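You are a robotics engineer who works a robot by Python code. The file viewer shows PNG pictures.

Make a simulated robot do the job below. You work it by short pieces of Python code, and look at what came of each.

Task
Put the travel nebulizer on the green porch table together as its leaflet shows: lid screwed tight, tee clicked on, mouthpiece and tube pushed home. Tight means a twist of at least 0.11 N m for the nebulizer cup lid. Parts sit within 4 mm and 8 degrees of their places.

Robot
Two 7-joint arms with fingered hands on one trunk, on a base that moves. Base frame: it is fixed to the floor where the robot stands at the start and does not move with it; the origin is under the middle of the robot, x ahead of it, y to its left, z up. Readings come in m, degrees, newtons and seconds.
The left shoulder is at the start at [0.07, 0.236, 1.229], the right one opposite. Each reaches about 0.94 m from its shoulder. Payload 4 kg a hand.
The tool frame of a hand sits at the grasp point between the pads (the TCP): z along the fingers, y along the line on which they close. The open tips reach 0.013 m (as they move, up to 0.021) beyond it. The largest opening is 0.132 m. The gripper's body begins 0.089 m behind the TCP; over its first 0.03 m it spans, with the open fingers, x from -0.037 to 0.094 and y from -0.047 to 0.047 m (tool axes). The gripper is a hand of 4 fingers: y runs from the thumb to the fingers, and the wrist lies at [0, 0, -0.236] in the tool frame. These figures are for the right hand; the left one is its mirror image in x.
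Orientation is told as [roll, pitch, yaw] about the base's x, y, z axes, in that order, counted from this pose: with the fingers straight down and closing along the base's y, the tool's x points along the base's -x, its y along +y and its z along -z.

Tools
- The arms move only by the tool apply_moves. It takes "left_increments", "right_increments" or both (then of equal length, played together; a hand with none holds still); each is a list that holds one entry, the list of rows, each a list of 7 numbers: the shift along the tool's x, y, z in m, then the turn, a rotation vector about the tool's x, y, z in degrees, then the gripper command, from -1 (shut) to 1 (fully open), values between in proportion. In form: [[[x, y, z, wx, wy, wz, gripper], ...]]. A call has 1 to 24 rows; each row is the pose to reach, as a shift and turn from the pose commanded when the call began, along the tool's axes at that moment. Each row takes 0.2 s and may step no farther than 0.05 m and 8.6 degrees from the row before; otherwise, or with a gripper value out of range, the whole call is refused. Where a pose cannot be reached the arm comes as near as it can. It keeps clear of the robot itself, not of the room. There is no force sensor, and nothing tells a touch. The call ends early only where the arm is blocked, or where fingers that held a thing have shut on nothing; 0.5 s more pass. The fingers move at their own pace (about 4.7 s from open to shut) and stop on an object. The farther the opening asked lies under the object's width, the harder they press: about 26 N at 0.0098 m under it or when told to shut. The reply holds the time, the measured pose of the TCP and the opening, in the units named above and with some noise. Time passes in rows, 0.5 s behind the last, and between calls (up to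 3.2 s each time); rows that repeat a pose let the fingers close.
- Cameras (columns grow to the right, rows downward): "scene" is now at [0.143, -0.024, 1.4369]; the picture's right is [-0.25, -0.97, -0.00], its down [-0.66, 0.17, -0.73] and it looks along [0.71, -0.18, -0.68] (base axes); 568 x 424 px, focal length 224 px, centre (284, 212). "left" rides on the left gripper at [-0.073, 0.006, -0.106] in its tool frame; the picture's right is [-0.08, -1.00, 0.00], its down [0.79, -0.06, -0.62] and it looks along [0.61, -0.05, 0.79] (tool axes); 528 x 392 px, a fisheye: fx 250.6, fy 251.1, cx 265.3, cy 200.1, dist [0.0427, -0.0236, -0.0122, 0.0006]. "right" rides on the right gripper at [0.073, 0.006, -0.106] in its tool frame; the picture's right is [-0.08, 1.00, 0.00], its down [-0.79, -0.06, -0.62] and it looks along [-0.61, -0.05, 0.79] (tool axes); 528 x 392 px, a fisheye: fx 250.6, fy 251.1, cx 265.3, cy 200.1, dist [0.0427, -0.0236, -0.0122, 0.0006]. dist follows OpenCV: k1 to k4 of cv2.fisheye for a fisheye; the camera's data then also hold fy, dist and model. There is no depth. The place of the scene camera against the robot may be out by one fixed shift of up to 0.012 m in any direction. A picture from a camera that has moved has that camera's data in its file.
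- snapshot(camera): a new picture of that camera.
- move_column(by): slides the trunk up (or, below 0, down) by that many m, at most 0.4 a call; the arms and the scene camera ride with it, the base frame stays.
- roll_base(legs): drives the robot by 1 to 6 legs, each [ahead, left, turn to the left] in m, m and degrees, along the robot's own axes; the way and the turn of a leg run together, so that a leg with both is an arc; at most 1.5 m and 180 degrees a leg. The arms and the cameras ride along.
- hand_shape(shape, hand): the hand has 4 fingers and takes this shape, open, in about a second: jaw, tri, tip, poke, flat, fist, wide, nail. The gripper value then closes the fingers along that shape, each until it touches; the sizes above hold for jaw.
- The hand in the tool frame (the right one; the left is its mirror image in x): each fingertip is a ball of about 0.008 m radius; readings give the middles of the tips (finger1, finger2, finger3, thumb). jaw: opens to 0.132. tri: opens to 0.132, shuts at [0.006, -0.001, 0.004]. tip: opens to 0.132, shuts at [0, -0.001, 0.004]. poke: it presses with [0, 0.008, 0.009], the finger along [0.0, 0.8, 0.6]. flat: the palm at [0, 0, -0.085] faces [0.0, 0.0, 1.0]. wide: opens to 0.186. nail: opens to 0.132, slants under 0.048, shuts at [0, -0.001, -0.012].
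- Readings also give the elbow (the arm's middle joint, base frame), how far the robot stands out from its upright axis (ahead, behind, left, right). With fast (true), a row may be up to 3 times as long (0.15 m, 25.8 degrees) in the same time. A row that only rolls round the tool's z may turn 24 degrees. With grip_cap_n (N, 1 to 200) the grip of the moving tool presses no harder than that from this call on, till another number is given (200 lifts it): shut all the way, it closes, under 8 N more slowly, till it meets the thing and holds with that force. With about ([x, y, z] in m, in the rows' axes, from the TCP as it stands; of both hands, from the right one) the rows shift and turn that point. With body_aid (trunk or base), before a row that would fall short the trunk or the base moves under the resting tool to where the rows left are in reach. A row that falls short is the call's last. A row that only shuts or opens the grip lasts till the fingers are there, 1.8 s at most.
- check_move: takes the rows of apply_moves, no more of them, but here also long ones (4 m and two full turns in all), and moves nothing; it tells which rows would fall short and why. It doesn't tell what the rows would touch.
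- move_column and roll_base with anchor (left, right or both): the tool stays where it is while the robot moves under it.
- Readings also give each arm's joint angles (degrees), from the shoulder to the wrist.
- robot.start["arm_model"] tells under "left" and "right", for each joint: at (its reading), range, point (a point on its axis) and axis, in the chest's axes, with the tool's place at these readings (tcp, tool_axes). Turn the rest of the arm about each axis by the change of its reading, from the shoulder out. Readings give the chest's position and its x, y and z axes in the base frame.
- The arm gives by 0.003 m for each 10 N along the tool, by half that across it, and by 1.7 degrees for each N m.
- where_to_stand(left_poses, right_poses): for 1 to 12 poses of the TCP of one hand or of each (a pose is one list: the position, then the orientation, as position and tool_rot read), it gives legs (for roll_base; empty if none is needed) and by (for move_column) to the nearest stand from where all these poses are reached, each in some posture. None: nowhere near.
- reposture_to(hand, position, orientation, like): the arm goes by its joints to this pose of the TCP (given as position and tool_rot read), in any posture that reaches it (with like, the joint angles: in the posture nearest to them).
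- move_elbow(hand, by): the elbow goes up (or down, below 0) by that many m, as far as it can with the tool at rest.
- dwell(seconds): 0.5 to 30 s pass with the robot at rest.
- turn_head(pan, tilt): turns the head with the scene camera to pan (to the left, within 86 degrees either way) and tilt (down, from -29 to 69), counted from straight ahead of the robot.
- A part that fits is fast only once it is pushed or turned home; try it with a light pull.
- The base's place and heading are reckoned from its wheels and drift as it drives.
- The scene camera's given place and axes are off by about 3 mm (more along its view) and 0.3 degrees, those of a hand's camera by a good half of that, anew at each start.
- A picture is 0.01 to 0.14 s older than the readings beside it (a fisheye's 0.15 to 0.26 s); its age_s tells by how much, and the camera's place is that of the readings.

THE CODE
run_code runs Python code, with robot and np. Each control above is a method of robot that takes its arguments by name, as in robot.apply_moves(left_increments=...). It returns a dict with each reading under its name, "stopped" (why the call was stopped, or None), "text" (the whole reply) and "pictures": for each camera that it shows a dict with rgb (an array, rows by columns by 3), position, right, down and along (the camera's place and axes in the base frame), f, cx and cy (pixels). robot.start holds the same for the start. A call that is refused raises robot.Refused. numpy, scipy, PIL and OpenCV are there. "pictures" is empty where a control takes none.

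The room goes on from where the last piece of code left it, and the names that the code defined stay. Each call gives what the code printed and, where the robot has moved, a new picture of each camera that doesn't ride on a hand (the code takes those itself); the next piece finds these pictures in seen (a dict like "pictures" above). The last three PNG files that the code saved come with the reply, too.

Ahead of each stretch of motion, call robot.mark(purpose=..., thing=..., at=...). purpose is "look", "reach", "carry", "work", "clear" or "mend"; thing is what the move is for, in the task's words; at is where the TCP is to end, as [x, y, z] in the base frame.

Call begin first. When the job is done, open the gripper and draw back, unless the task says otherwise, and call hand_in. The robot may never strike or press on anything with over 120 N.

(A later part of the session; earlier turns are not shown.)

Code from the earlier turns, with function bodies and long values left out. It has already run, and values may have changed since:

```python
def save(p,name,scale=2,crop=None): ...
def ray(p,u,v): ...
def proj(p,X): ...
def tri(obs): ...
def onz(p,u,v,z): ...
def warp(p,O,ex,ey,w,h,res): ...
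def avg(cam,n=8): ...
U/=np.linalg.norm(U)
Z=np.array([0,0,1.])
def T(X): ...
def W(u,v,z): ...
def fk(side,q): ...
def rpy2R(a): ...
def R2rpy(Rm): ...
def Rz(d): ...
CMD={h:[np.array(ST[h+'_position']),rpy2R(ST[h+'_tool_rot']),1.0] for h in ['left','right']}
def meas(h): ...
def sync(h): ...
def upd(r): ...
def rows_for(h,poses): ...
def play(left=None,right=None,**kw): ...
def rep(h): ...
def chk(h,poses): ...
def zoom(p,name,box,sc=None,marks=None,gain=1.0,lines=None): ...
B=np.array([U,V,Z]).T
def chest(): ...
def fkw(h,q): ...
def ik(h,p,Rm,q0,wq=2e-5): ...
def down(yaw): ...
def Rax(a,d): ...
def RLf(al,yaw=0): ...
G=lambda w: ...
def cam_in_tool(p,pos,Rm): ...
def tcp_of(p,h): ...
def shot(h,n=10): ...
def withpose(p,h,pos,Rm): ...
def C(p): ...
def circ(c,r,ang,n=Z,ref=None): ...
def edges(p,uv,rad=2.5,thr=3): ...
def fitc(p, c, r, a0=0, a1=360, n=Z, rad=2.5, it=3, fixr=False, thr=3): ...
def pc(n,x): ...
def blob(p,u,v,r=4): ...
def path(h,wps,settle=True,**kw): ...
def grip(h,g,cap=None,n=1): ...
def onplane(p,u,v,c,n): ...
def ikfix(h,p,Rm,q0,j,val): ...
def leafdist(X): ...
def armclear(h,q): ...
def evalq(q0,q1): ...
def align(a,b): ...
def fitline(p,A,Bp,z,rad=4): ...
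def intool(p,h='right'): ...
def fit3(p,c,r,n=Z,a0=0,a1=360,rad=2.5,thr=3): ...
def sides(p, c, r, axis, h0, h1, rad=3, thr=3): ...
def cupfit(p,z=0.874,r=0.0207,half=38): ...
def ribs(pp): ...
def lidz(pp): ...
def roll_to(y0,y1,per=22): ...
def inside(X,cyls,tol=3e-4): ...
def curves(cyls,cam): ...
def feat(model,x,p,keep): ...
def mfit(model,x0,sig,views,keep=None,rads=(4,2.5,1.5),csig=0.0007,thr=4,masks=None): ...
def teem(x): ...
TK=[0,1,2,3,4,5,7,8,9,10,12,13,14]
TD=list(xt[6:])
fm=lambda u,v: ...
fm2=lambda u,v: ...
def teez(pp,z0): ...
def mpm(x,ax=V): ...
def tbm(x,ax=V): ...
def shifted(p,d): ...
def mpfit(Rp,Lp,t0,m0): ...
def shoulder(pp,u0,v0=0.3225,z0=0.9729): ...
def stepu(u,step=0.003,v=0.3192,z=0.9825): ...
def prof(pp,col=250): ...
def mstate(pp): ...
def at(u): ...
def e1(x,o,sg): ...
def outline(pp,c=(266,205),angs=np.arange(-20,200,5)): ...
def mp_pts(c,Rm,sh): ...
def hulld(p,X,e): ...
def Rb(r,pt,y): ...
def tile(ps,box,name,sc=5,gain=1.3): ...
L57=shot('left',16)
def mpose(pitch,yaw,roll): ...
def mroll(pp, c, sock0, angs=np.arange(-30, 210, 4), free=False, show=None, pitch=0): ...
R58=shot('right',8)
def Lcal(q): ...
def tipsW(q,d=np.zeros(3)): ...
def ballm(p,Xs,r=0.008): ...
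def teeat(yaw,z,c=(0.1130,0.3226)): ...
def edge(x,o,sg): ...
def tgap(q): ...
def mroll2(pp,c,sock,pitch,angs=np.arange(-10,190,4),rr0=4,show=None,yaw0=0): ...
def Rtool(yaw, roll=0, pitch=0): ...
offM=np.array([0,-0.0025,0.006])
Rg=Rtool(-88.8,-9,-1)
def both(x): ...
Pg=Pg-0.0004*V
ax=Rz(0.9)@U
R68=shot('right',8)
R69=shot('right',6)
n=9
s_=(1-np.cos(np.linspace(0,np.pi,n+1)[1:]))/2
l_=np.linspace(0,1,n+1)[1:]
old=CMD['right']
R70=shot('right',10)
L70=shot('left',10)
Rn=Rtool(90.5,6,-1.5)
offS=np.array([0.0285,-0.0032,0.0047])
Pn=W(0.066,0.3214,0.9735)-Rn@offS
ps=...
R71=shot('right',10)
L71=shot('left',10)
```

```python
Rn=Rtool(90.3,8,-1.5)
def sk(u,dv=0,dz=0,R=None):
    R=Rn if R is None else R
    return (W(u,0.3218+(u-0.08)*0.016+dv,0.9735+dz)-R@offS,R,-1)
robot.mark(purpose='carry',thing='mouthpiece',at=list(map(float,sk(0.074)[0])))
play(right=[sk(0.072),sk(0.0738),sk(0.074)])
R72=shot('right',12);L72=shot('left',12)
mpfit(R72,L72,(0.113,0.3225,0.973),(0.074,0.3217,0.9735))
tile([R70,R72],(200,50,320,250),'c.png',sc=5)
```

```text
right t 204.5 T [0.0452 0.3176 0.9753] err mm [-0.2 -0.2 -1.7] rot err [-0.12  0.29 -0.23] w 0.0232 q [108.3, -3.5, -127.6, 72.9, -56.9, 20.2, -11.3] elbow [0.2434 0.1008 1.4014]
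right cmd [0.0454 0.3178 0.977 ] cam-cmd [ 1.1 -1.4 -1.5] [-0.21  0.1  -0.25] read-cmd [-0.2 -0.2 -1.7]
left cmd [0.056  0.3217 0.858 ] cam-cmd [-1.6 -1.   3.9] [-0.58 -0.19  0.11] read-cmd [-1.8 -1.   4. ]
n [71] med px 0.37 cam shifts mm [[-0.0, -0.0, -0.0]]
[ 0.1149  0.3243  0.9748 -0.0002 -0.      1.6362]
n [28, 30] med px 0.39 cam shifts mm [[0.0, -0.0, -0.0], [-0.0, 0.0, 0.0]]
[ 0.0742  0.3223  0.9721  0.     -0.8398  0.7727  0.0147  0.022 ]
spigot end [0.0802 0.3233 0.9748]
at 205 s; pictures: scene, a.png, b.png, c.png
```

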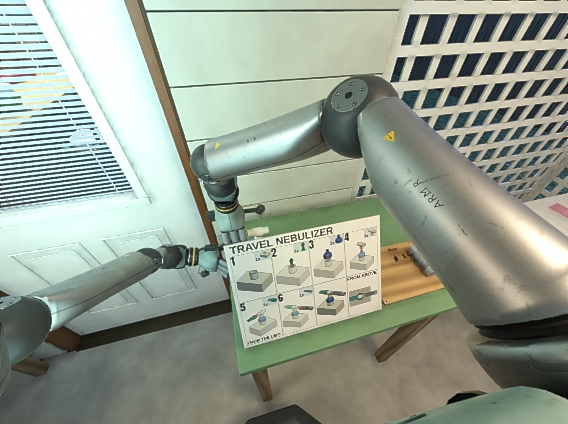

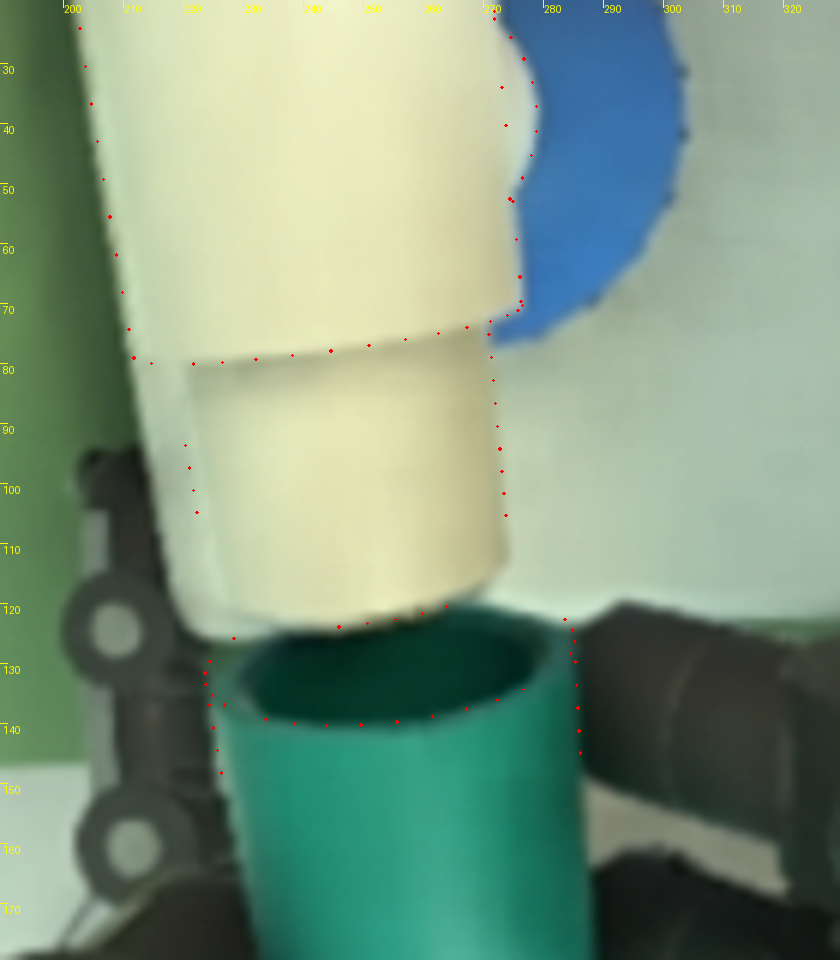

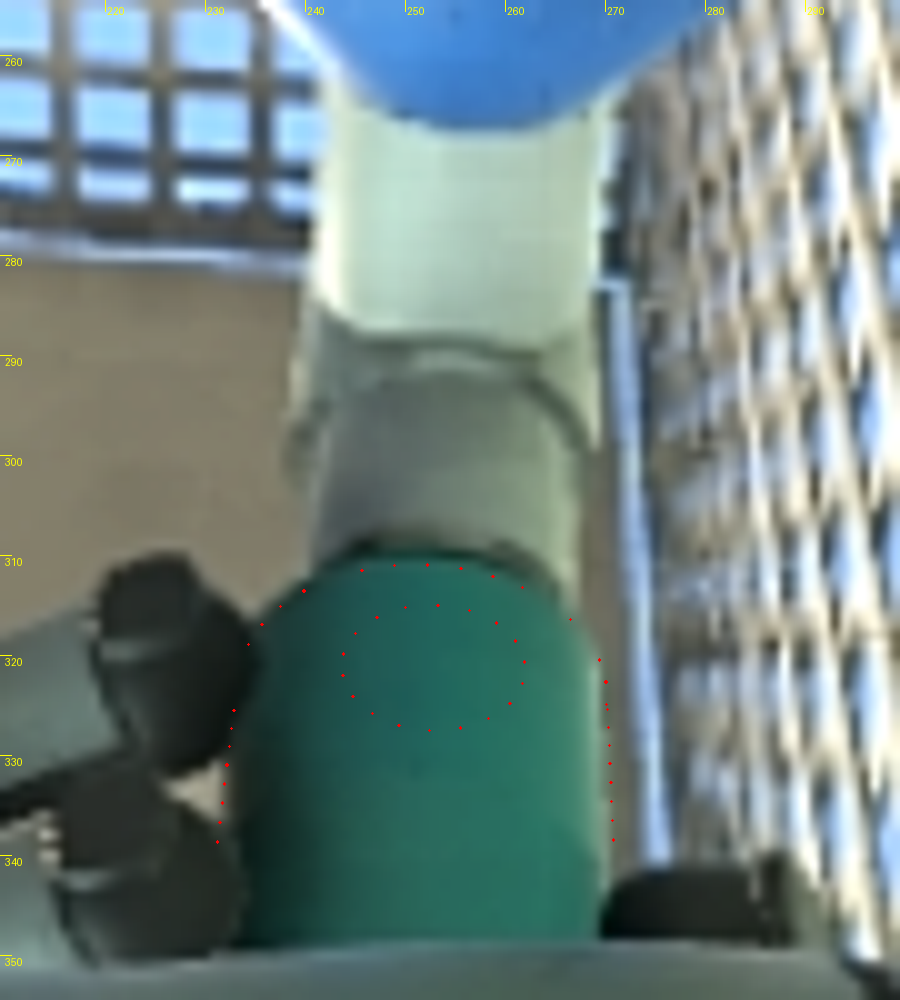

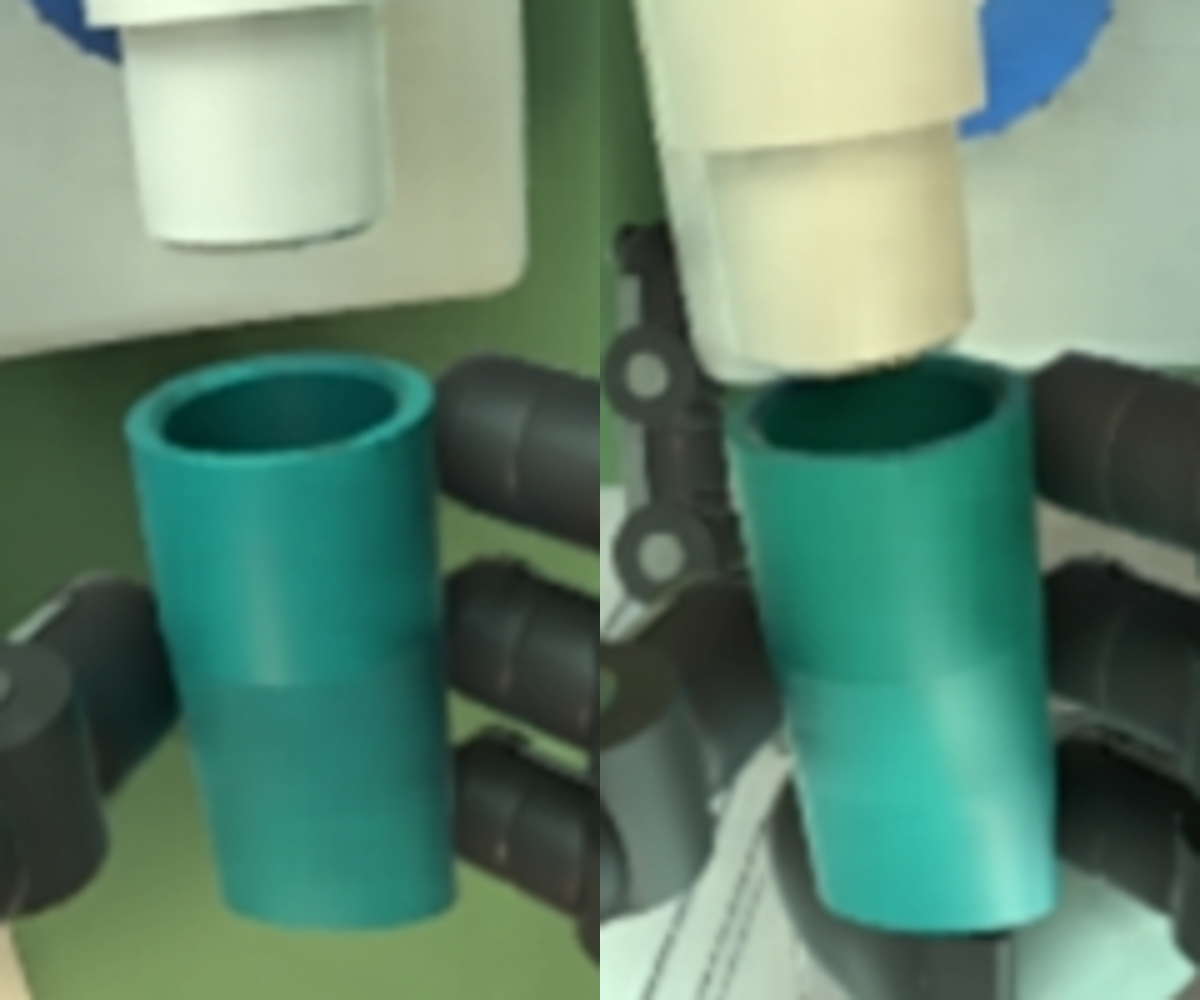

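```python
def mpfit2(Rp,Lp,Lref,t0,m0):
    xT2,vs=mfit(teem,list(t0)+[0,0,0.9]+TD,[.002,.002,.002]+[.01,.01,.4]+[1e-5]*6,[C(Rp)],TK,csig=1e-5,masks=[lambda u,v:((v<108)&(u>228))|((u>243)&(u<270)&(v<127))],thr=2.5,rads=(6,3,1.5));print(xT2[:6])
    end=W(*xT2[:3])-0.0347*(Rz(xT2[5])@U);q=Lcal(Lref);q=shifted(q,end-W(0.081,0.3217,0.9715))
    b_=fitc(q,end,0.0075,n=U);q=shifted(q,end-b_[0]);q2=dict(q);q2['rgb']=Lp['rgb']
    x,vs3=mfit(lambda x:mpm(x,-U),list(m0)+[0,0,0.6,0.0144,0.022],[.002,.002,.002]+[.01,.7,1,.0002,1e-5],[C(Rp),q2],[0,1,2],csig=1e-5,rads=(3,1.5,1.2),masks=[lambda u,v:(v<150)&((v>126)|(u>280)),None]);print(x)
    print('spigot end',T(end))
    zoom(vs3[0][0],'a.png',(190,20,330,180),gain=1.3,marks=np.vstack([vs[0][1],vs3[0][1]]));zoom(vs3[1][0],'b.png',(210,255,300,355),gain=1.3,marks=np.vstack([circ(end,0.0075,np.arange(0,360,20),U),vs3[1][1]]))
mpfit2(R72,L72,L70,(0.114,0.3235,0.974),(0.074,0.3217,0.9735))
```

```text
n [46] med px 0.19 cam shifts mm [[-0.0, -0.0, 0.0]]
[0.1148 0.3242 0.9737 0.0003 0.     1.1408]
n [28, 28] med px 0.33 cam shifts mm [[-0.0, 0.0, 0.0], [0.0, -0.0, -0.0]]
[ 0.0745  0.322   0.9738 -0.      0.3688 -0.2716  0.0145  0.022 ]
spigot end [0.0801 0.3235 0.9737]
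at 205 s; pictures: a.png, b.png
```

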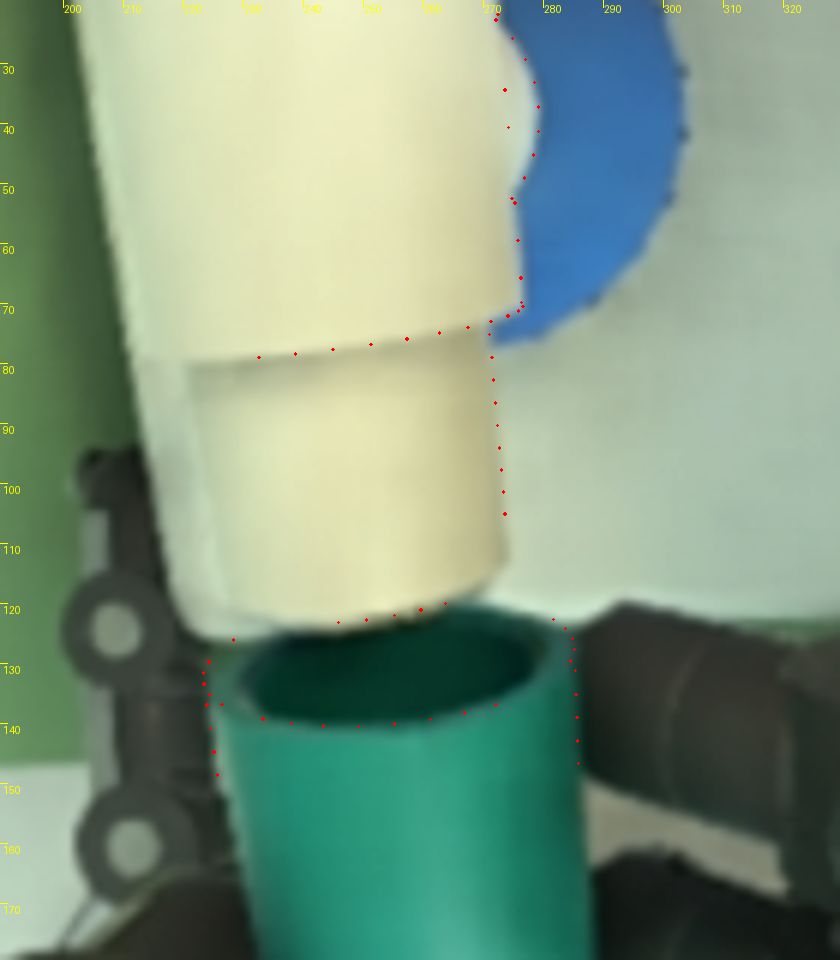

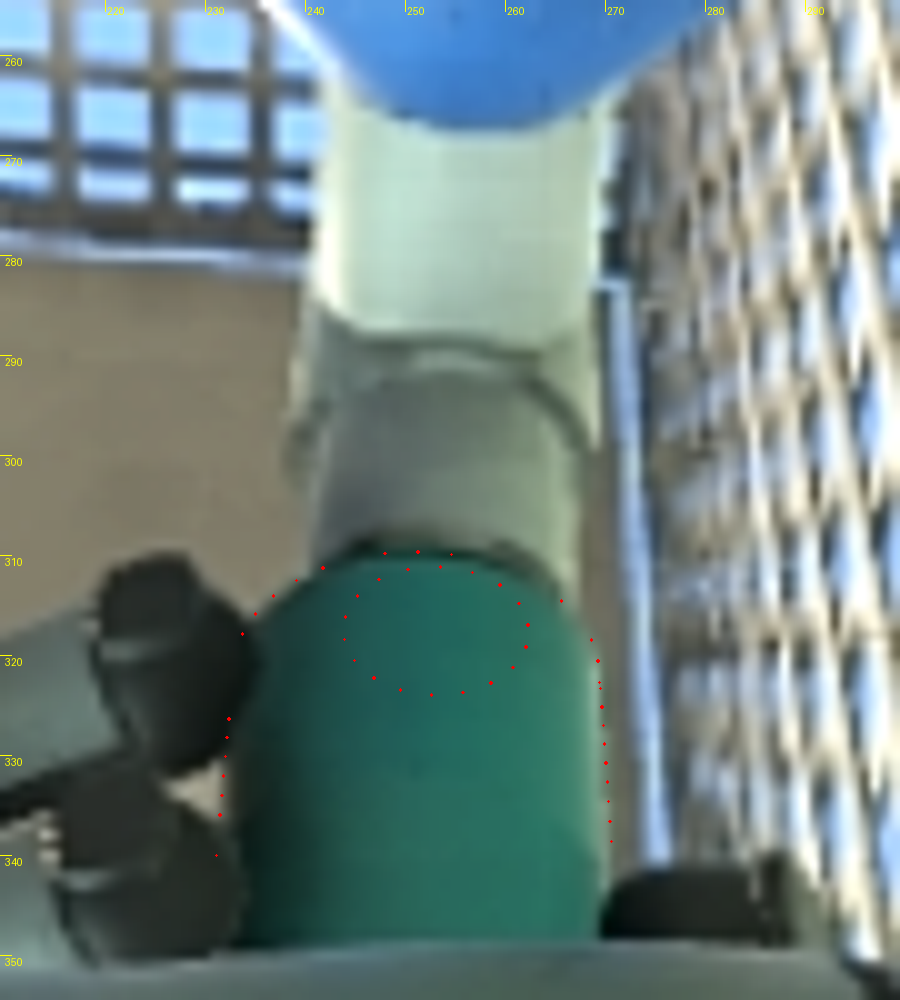

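```python
Rn=Rtool(90.7,8,-1.6)
def gapm(Rp,u0):
    x,vs=mfit(both,[u0,0.3235,0.9737,0,0,0.9,0.003,0,0,0.0],[.004,.002,.0005,.01,.01,.5,.002,1,1.5,.0003],[C(Rp)],None,csig=1e-5,rads=(5,3,2,1.2),thr=3);return x.round(4)
robot.mark(purpose='work',thing='mouthpiece',at=list(map(float,sk(0.100,0.001)[0])))
play(right=[sk(0.077,0.001),sk(0.081,0.001),sk(0.086,0.001),sk(0.091,0.001),sk(0.094,0.001)])
R73=shot('right',10);L73=shot('left',10);print(shoulder(R73,0.101,0.3235,0.9737),tgap(L73))
tile([R72,R73],(200,40,320,250),'a.png',sc=5)
tile([L72,L73],(210,255,300,350),'b.png',sc=6)
```

```text
right t 205.8 T [0.0631 0.3195 0.9764] err mm [-2.3  0.6 -0.5] rot err [-0.06  0.21 -0.01] w 0.0232 q [108.8, -0.8, -128.0, 75.1, -56.5, 19.5, -12.7] elbow [0.2612 0.1012 1.4061]
right cmd [0.0654 0.319  0.9769] cam-cmd [1.  0.8 0.1] [-0.14  0.07 -0.03] read-cmd [-2.3  0.6 -0.5]
left cmd [0.056  0.3217 0.858 ] cam-cmd [-1.7 -1.1  3.9] [-0.57 -0.19  0.12] read-cmd [-1.8 -1.1  4. ]
0.1026 ('stem edge', np.float64(267.65), 'bar edge', np.float64(287.8))
at 206 s; pictures: scene, a.png, b.png
```

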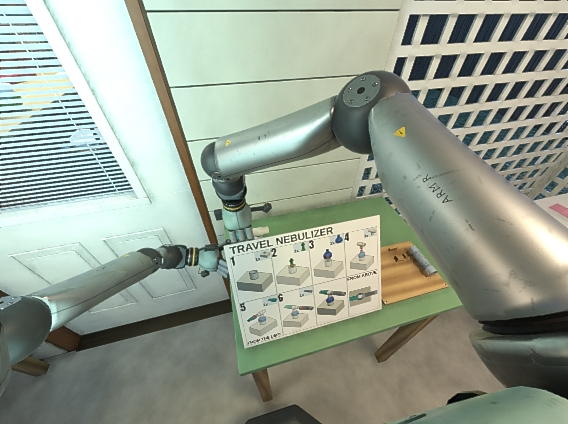

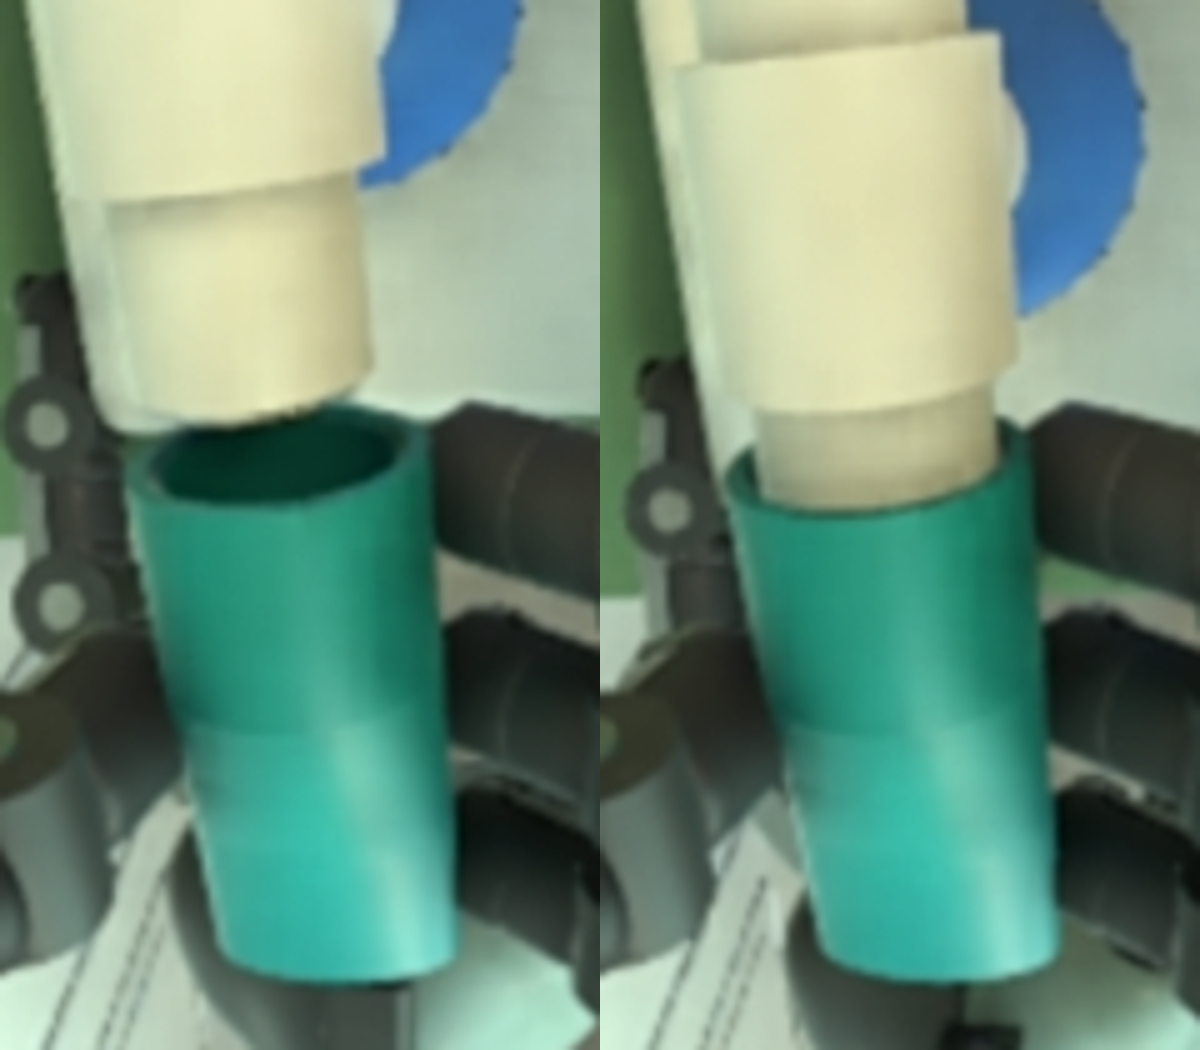

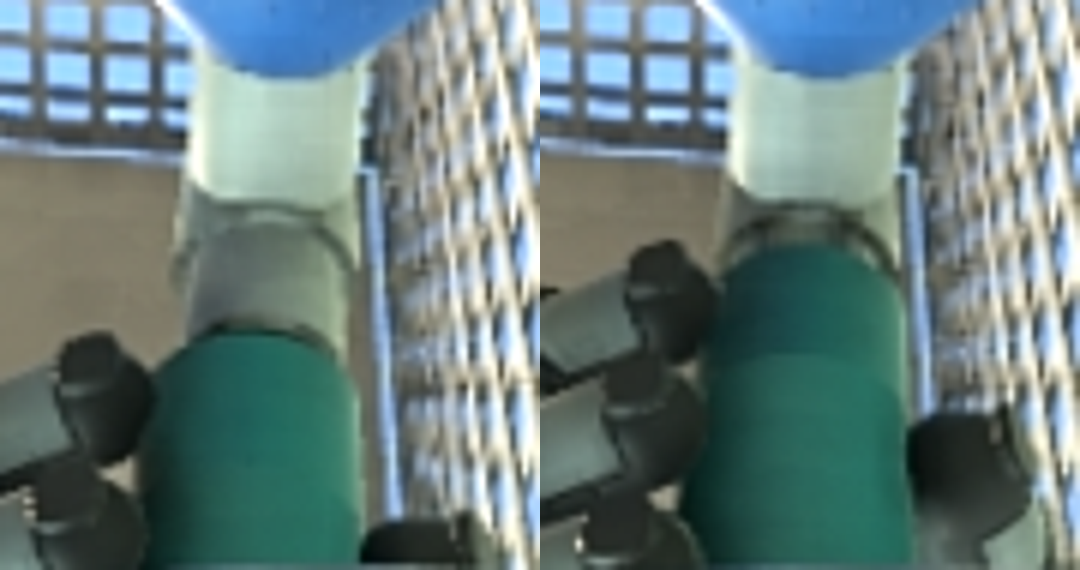

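```python
play(right=[sk(0.098,0.001),sk(0.1013,0.001),sk(0.1015,0.001)],grip_cap_n=26)
R74=shot('right',10);L74=shot('left',10);print(shoulder(R74,0.103,0.3235,0.9737),tgap(L74))
tile([R73,R74],(200,40,320,250),'a.png',sc=5)
tile([L73,L74],(210,255,300,350),'b.png',sc=6)
```

```text
right t 206.5 T [0.071  0.319  0.9776] err mm [-1.9 -0.1  0.7] rot err [-0.05  0.35 -0.01] w 0.0237 q [109.1, 0.3, -128.1, 76.1, -56.3, 19.2, -12.9] elbow [0.2684 0.0999 1.4061]
right cmd [0.0729 0.3191 0.9769] cam-cmd [-0.  -1.7  0.2] [-0.28  0.12 -0.06] read-cmd [-1.9 -0.1  0.7]
left cmd [0.056  0.3217 0.858 ] cam-cmd [-1.6 -1.   3.9] [-0.57 -0.19  0.12] read-cmd [-1.8 -1.1  4. ]
0.10295 ('stem edge', np.float64(267.7), 'bar edge', np.float64(288.05))
at 207 s; pictures: scene, a.png, b.png
```

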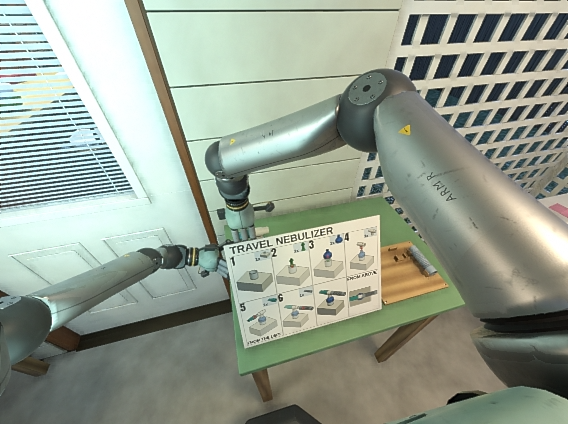

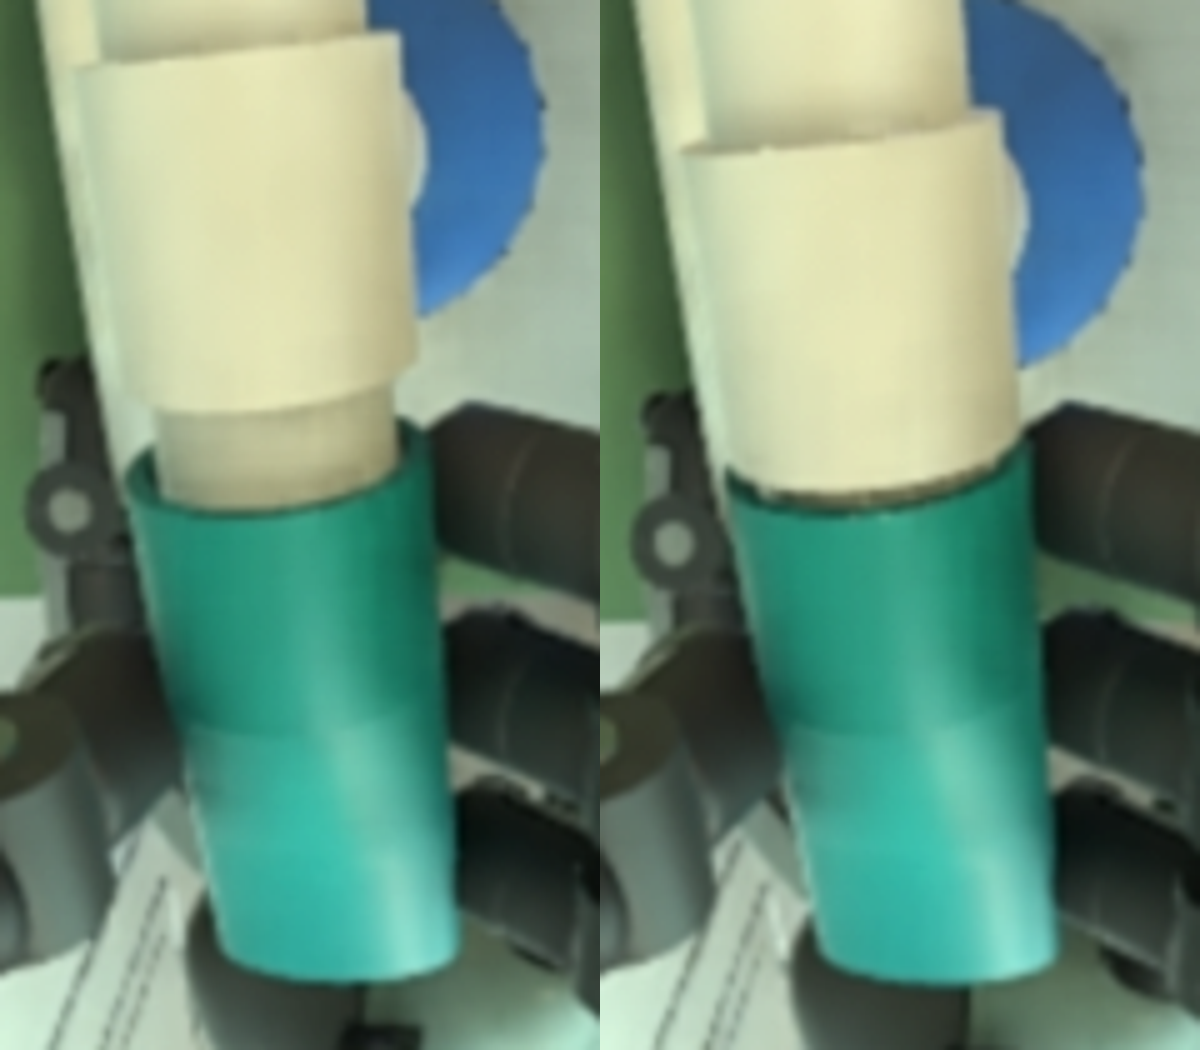

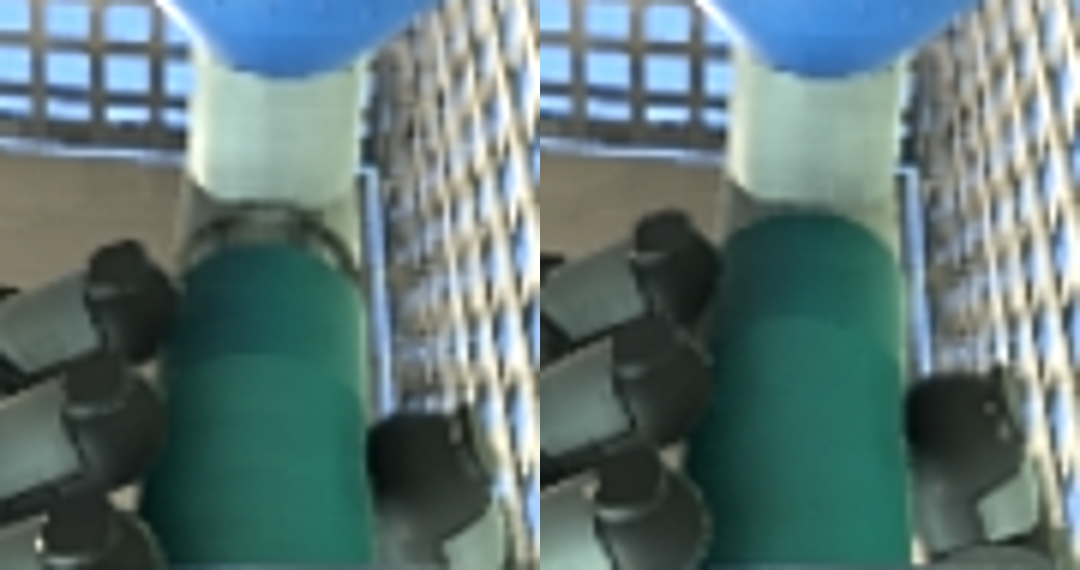

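```python
play(right=[sk(0.105,0.001),sk(0.1055,0.001)])
R75=shot('right',10);L75=shot('left',10);print(shoulder(R75,0.105,0.3235,0.9737),tgap(L75))
tile([R74,R75],(200,40,320,250),'a.png',sc=5)
tile([L74,L75],(210,255,300,350),'b.png',sc=6)
for nm in ['R43','R44','R45','R46','R47','R48','R49','pa','pb','pc_','pd','pe_','pf','pg','ph','pi_','pj','pk','pl_','R51','R52','R53','R54','R55']:
    q=globals()[nm]
    if 'cmd' in q: print(nm,T(q['cmd'][0]),'read-cmd',(B.T@(q['read'][0]-q['cmd'][0])*1000).round(1),'cam',(B.T@(q['rep'][0]-q['cmd'][0])*1000).round(1))
```

```text
right t 207.2 T [0.0715 0.3191 0.9776] err mm [-5.5 -0.   0.7] rot err [0.11 0.48 0.09] w 0.0236 q [108.1, 1.4, -126.1, 76.1, -58.1, 17.9, -14.3] elbow [0.2723 0.1025 1.4019]
right cmd [0.0769 0.3191 0.9769] cam-cmd [-4.1  0.7  0.5] [-0.38  0.38  0.02] read-cmd [-5.5 -0.   0.7]
left cmd [0.056  0.3217 0.858 ] cam-cmd [-1.7 -1.1  3.9] [-0.57 -0.25  0.11] read-cmd [-1.8 -1.1  4. ]
0.10475 ('stem edge', np.float64(267.65), 'bar edge', np.float64(288.05))
R43 [0.048  0.3188 0.9821] read-cmd [0.8 0.6 0.2] cam [ 2.1 -0.7  0.3]
R44 [0.062  0.3192 0.9825] read-cmd [-0.2  0.1  0.2] cam [ 2.3  0.7 -0.9]
R45 [0.0742 0.3194 0.9825] read-cmd [-4.9 -1.  -0.2] cam [-2.5 -0.3 -0.3]
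R46 [0.0668 0.3192 0.9825] read-cmd [ 1.2 -0.3 -0.3] cam [ 2.6 -1.3  0.1]
R47 [0.0752 0.3194 0.9825] read-cmd [-5.5 -1.3  0.6] cam [-3.4 -1.6 -0.6]
R48 [0.0703 0.3193 0.9825] read-cmd [-1.3  0.6  0.8] cam [1.  0.3 0.2]
R49 [0.0692 0.3193 0.9825] read-cmd [-0.5  1.   0.8] cam [ 1.  -0.7  0. ]
pa [0.043  0.3192 0.9825] read-cmd [-0.3 -0.1  0.2] cam [ 2.9 -1.2 -1.4]
pb [0.066  0.3192 0.9825] read-cmd [0.2 0.8 0. ] cam [ 1.2 -0.6  0. ]
pc_ [0.07   0.3192 0.9825] read-cmd [-1.   1.3  0.6] cam [0.5 0.5 0.5]
pd [0.0778 0.3194 0.9825] read-cmd [-6.2 -1.   1.4] cam [-5.8  0.1  1.2]
pe_ [0.0672 0.3193 0.9825] read-cmd [1.9 0.  0.2] cam [ 2.  -0.4 -0.3]
pf [0.0662 0.3193 0.9825] read-cmd [ 0.4 -0.3  0. ] cam [ 1.8 -0.2 -0.6]
pg [0.076  0.3194 0.9825] read-cmd [-5.5 -0.3  0.2] cam [-3.5 -0.4  0.6]
ph [0.07   0.3193 0.9825] read-cmd [-1.  -0.1  0.8] cam [ 2.  -0.6 -0.2]
pi_ [0.0665 0.3193 0.9825] read-cmd [-0.6 -0.7 -0.9] cam [ 2.9 -0.7 -1.1]
pj [0.0665 0.3193 0.9825] read-cmd [-0.6 -0.7 -0.9] cam [ 2.9 -0.7 -1.1]
pk [0.0665 0.3193 0.9825] read-cmd [-0.8 -0.7 -0.8] cam [ 2.8 -0.7 -1.1]
pl_ [0.0635 0.3193 0.9825] read-cmd [ 1.7 -0.5  0.5] cam [ 1.6 -0.3 -0.1]
R51 [0.047  0.3192 0.9834] read-cmd [0.4 0.7 0.3] cam [ 1.2  0.3 -0.1]
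R52 [0.0813 0.3196 0.9834] read-cmd [-7.5  0.1  2. ] cam [-5.9 -0.9  2.4]
R53 [0.089  0.3198 0.9834] read-cmd [-12.2  -0.3   3.2] cam [-11.   -1.2   2.7]
R54 [0.07   0.3195 0.9855] read-cmd [ 1.5 -0.3 -0.2] cam [ 4.1 -0.  -0.7]
R55 [0.0685 0.3195 0.9855] read-cmd [ 1.7 -0.2  0.4] cam [ 2.9 -0.8 -0.1]
at 207 s; pictures: scene, a.png, b.png
```

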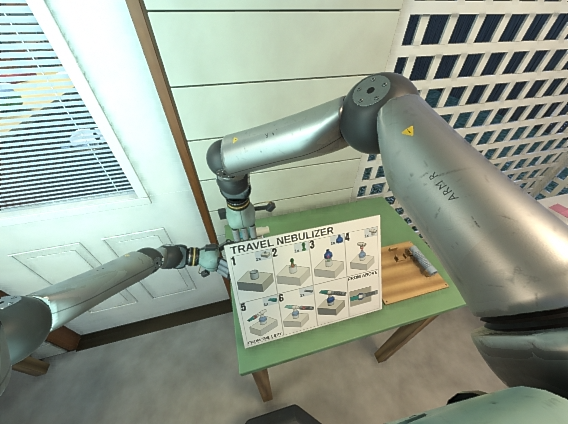

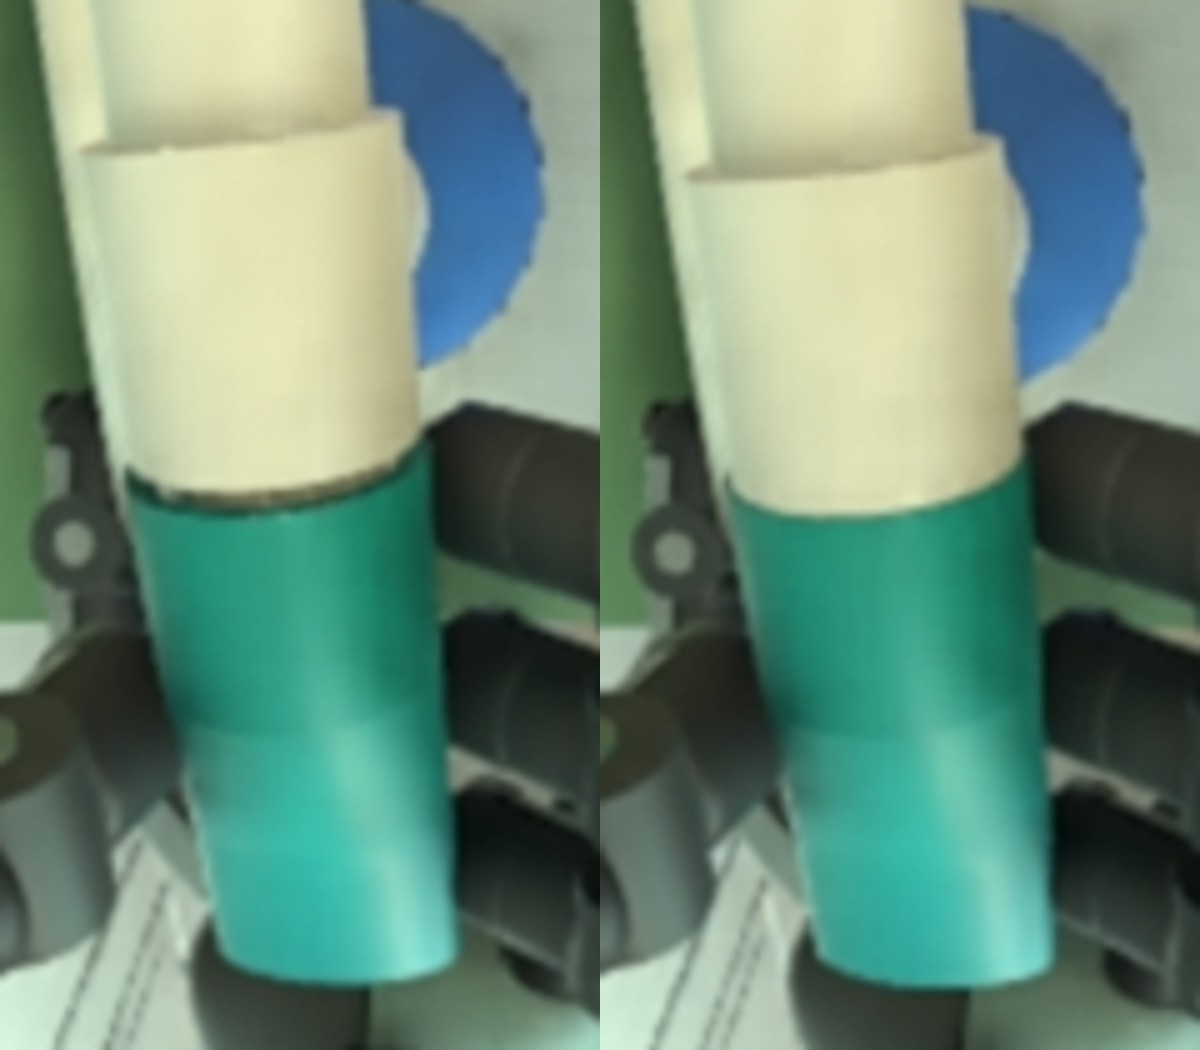

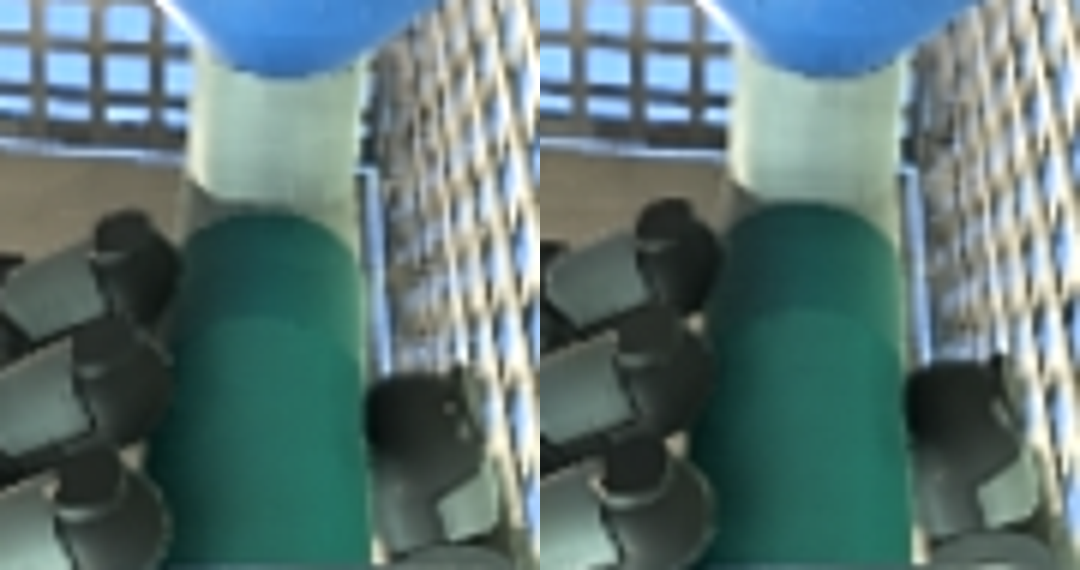

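```python
play(right=[sk(0.108,0.001),sk(0.1085,0.001),sk(0.1086,0.001)])
R76=shot('right',6);L76=shot('left',6)
robot.mark(purpose='clear',thing='mouthpiece',at=list(map(float,sk(0.1008,0.001)[0])))
n0=sk(0.1008,0.001,0.0003);g_=G(0.038)
play(right=[sk(0.1015,0.001),n0,(n0[0],n0[1],g_),(n0[0]+0.0002*Z,n0[1],g_)])
R77=shot('right',12);L77=shot('left',12)
def ring(q):
    a=q['rgb'].astype(float);e=edge(a[280:298,249:257,0].mean(1),280,-1);r=edge(a[299:315,249:257,1].mean(1),299,1);return e,r,round(r-e,2)
for nm in ['L57','L75','L76','L77']: print(nm,ring(globals()[nm]))
tile([R58,R76,R77],(205,90,305,250),'a.png',sc=5)
tile([L57,L76,L77],(210,255,300,350),'b.png',sc=6)
```

```text
right t 207.9 T [0.073  0.3198 0.9784] err mm [-7.   0.6  1.5] rot err [0.32 0.53 0.09] w 0.0236 q [108.3, 1.9, -126.0, 76.6, -57.9, 17.7, -14.4] elbow [0.2769 0.1014 1.3981]
right cmd [0.08   0.3192 0.9769] cam-cmd [-5.1  0.3  1.4] [-0.22  0.63  0.01] read-cmd [-7.   0.6  1.5]
left cmd [0.056  0.3217 0.858 ] cam-cmd [-2.  -0.1  4.1] [-0.5  -0.27  0.11] read-cmd [-1.  -0.9  4.9]
right t 209.8 T [0.0721 0.3188 0.9771] err mm [-0.1 -0.3 -0.3] rot err [-0.05  0.35 -0.11] w 0.0393 q [108.1, 1.0, -126.0, 75.6, -58.5, 18.0, -14.3] elbow [0.2707 0.1017 1.3987]
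right cmd [0.0722 0.3191 0.9774] cam-cmd [ 1.6 -1.9 -0.3] [-0.28  0.18 -0.06] read-cmd [-0.1 -0.3 -0.3]
left cmd [0.056  0.3217 0.858 ] cam-cmd [-1.2 -0.3  2.7] [-0.52 -0.18  0.14] read-cmd [ 0.7 -1.5  2.5]
L57 (np.float64(288.65), np.float64(306.35), np.float64(17.7))
L75 (np.float64(288.05), np.float64(306.2), np.float64(18.15))
L76 (np.float64(286.9), np.float64(305.5), np.float64(18.6))
L77 (np.float64(288.5), np.float64(306.2), np.float64(17.7))
at 210 s; pictures: scene, a.png, b.png
```

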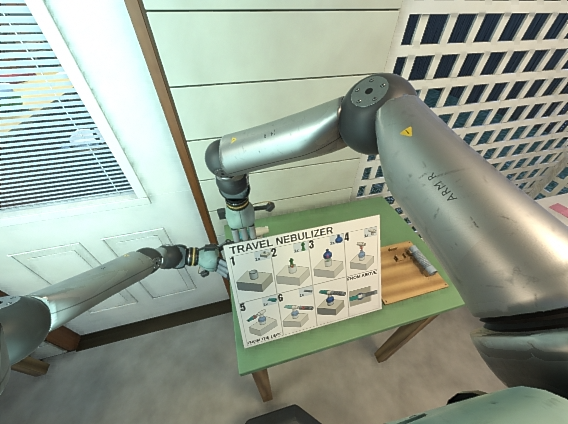

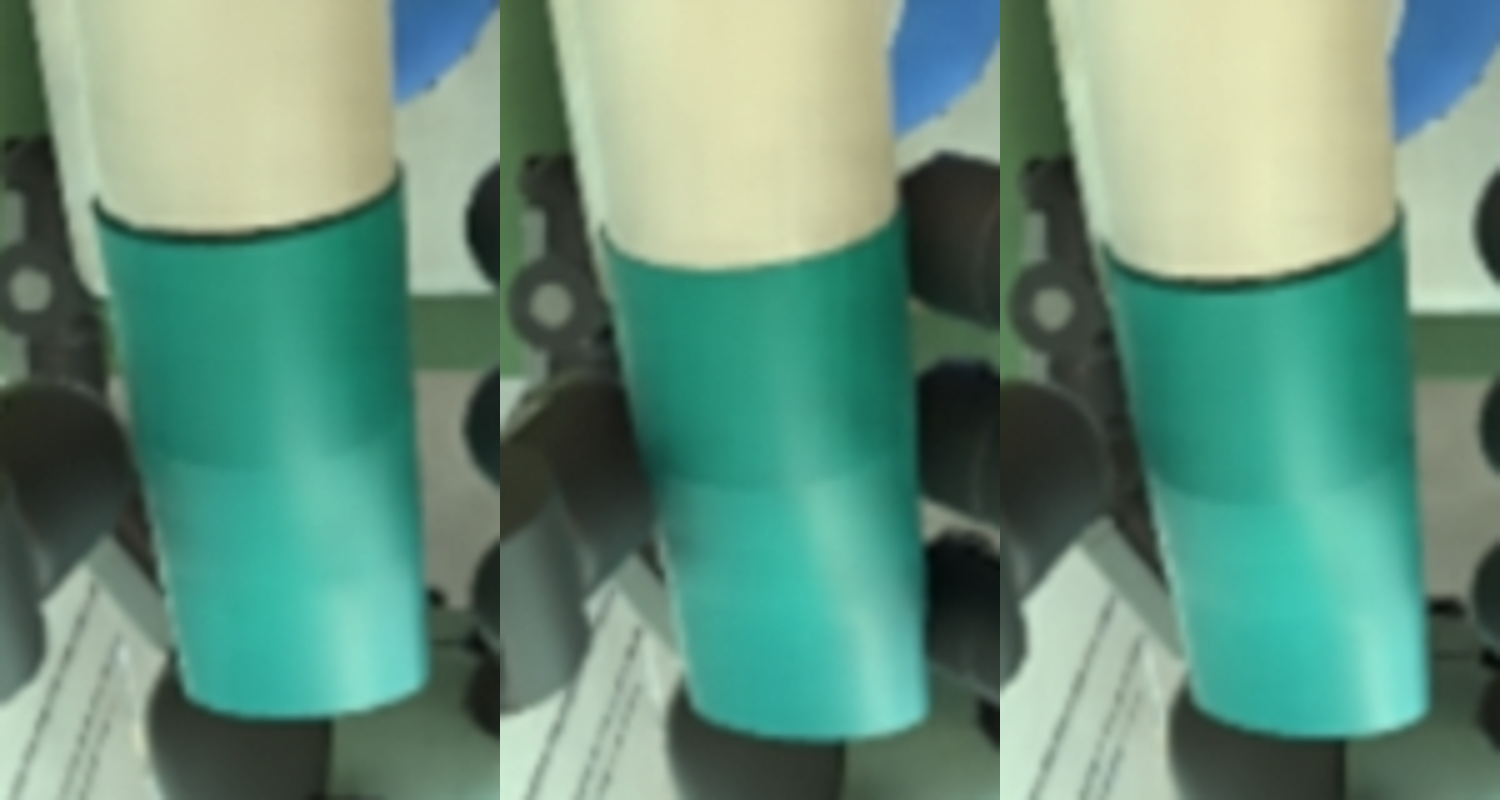

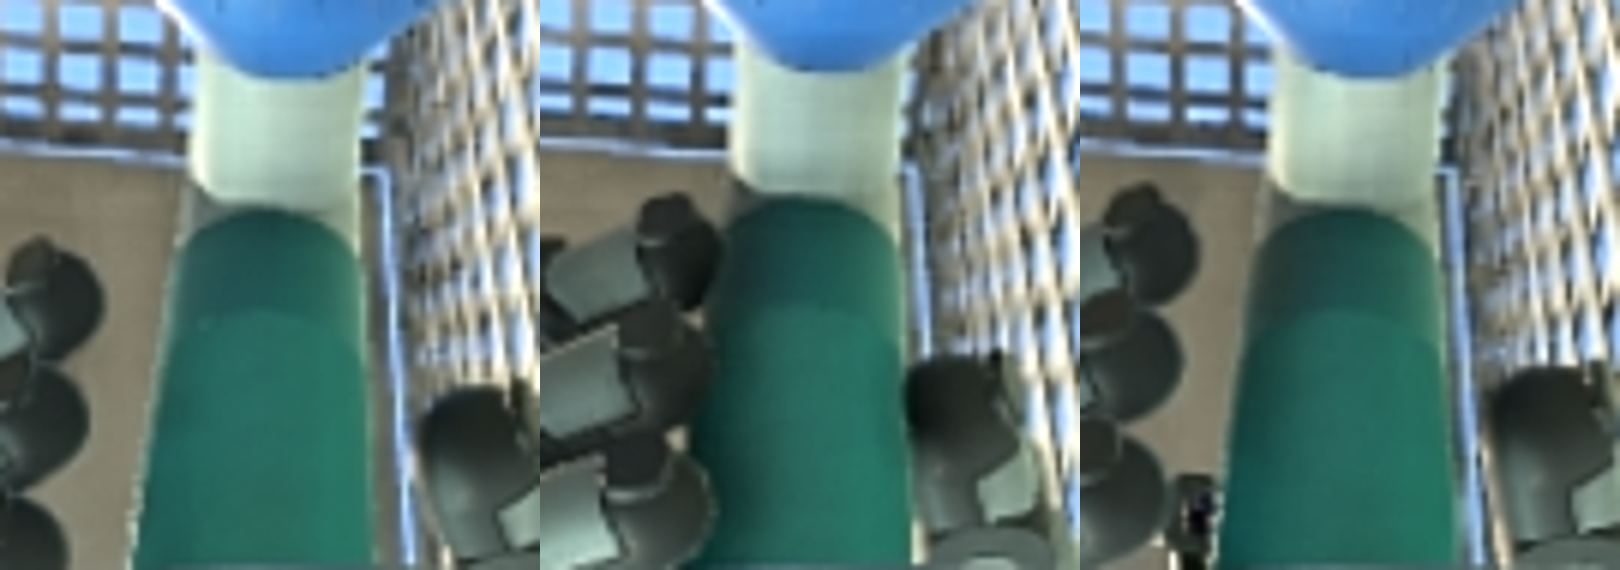

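```python
mroll2(R77,(267,218),(0.027,0.0032,-0.0047),-0.5)
n0=CMD['right'][0].copy();ax=Rz(0.9)@U
robot.mark(purpose='work',thing='mouthpiece',at=list(map(float,n0-0.0035*ax)))
play(right=[(n0,Rn,-1)],grip_cap_n=8)
R78=shot('right',8);L78=shot('left',8)
play(right=[(n0-0.002*ax,Rn,-1),(n0-0.0033*ax,Rn,-1),(n0-0.0035*ax,Rn,-1)])
R79=shot('right',8);L79=shot('left',8)
for nm in ['L77','L78','L79']: print(nm,ring(globals()[nm]))
tile([R77,R78,R79],(205,90,305,250),'a.png',sc=5)
```

```text
yaw,roll,L,a,b [  0.7874 -10.4541   0.0629   0.0145   0.0078] 6.3
right t 211.6 T [0.0721 0.3189 0.9771] err mm [-0.2 -0.2 -0.3] rot err [-0.05  0.35 -0.11] w 0.0242 q [108.0, 1.0, -126.0, 75.6, -58.5, 18.0, -14.3] elbow [0.2707 0.1017 1.3987]
right cmd [0.0722 0.3191 0.9774] cam-cmd [ 1.5 -1.8 -0.4] [-0.28  0.19 -0.06] read-cmd [-0.2 -0.2 -0.3]
left cmd [0.056  0.3217 0.858 ] cam-cmd [-1.2 -0.3  2.7] [-0.52 -0.18  0.14] read-cmd [ 0.8 -1.6  2.5]
right t 212.3 T [0.0691 0.3198 0.9769] err mm [ 0.4  0.8 -0.5] rot err [-0.33  0.38 -0.12] w 0.0236 q [107.9, 0.4, -125.9, 75.0, -58.7, 18.2, -14.3] elbow [0.2705 0.1018 1.3998]
right cmd [0.0687 0.319  0.9774] cam-cmd [ 2.4  0.3 -1. ] [-0.29  0.17 -0.1 ] read-cmd [ 0.4  0.8 -0.5]
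left cmd [0.056  0.3217 0.858 ] cam-cmd [-1.2 -0.3  2.7] [-0.52 -0.18  0.14] read-cmd [ 0.7 -1.5  2.5]
L77 (np.float64(288.5), np.float64(306.2), np.float64(17.7))
L78 (np.float64(288.45), np.float64(307.2), np.float64(18.75))
L79 (np.float64(288.15), np.float64(309.4), np.float64(21.25))
at 212 s; pictures: scene, a.png
```

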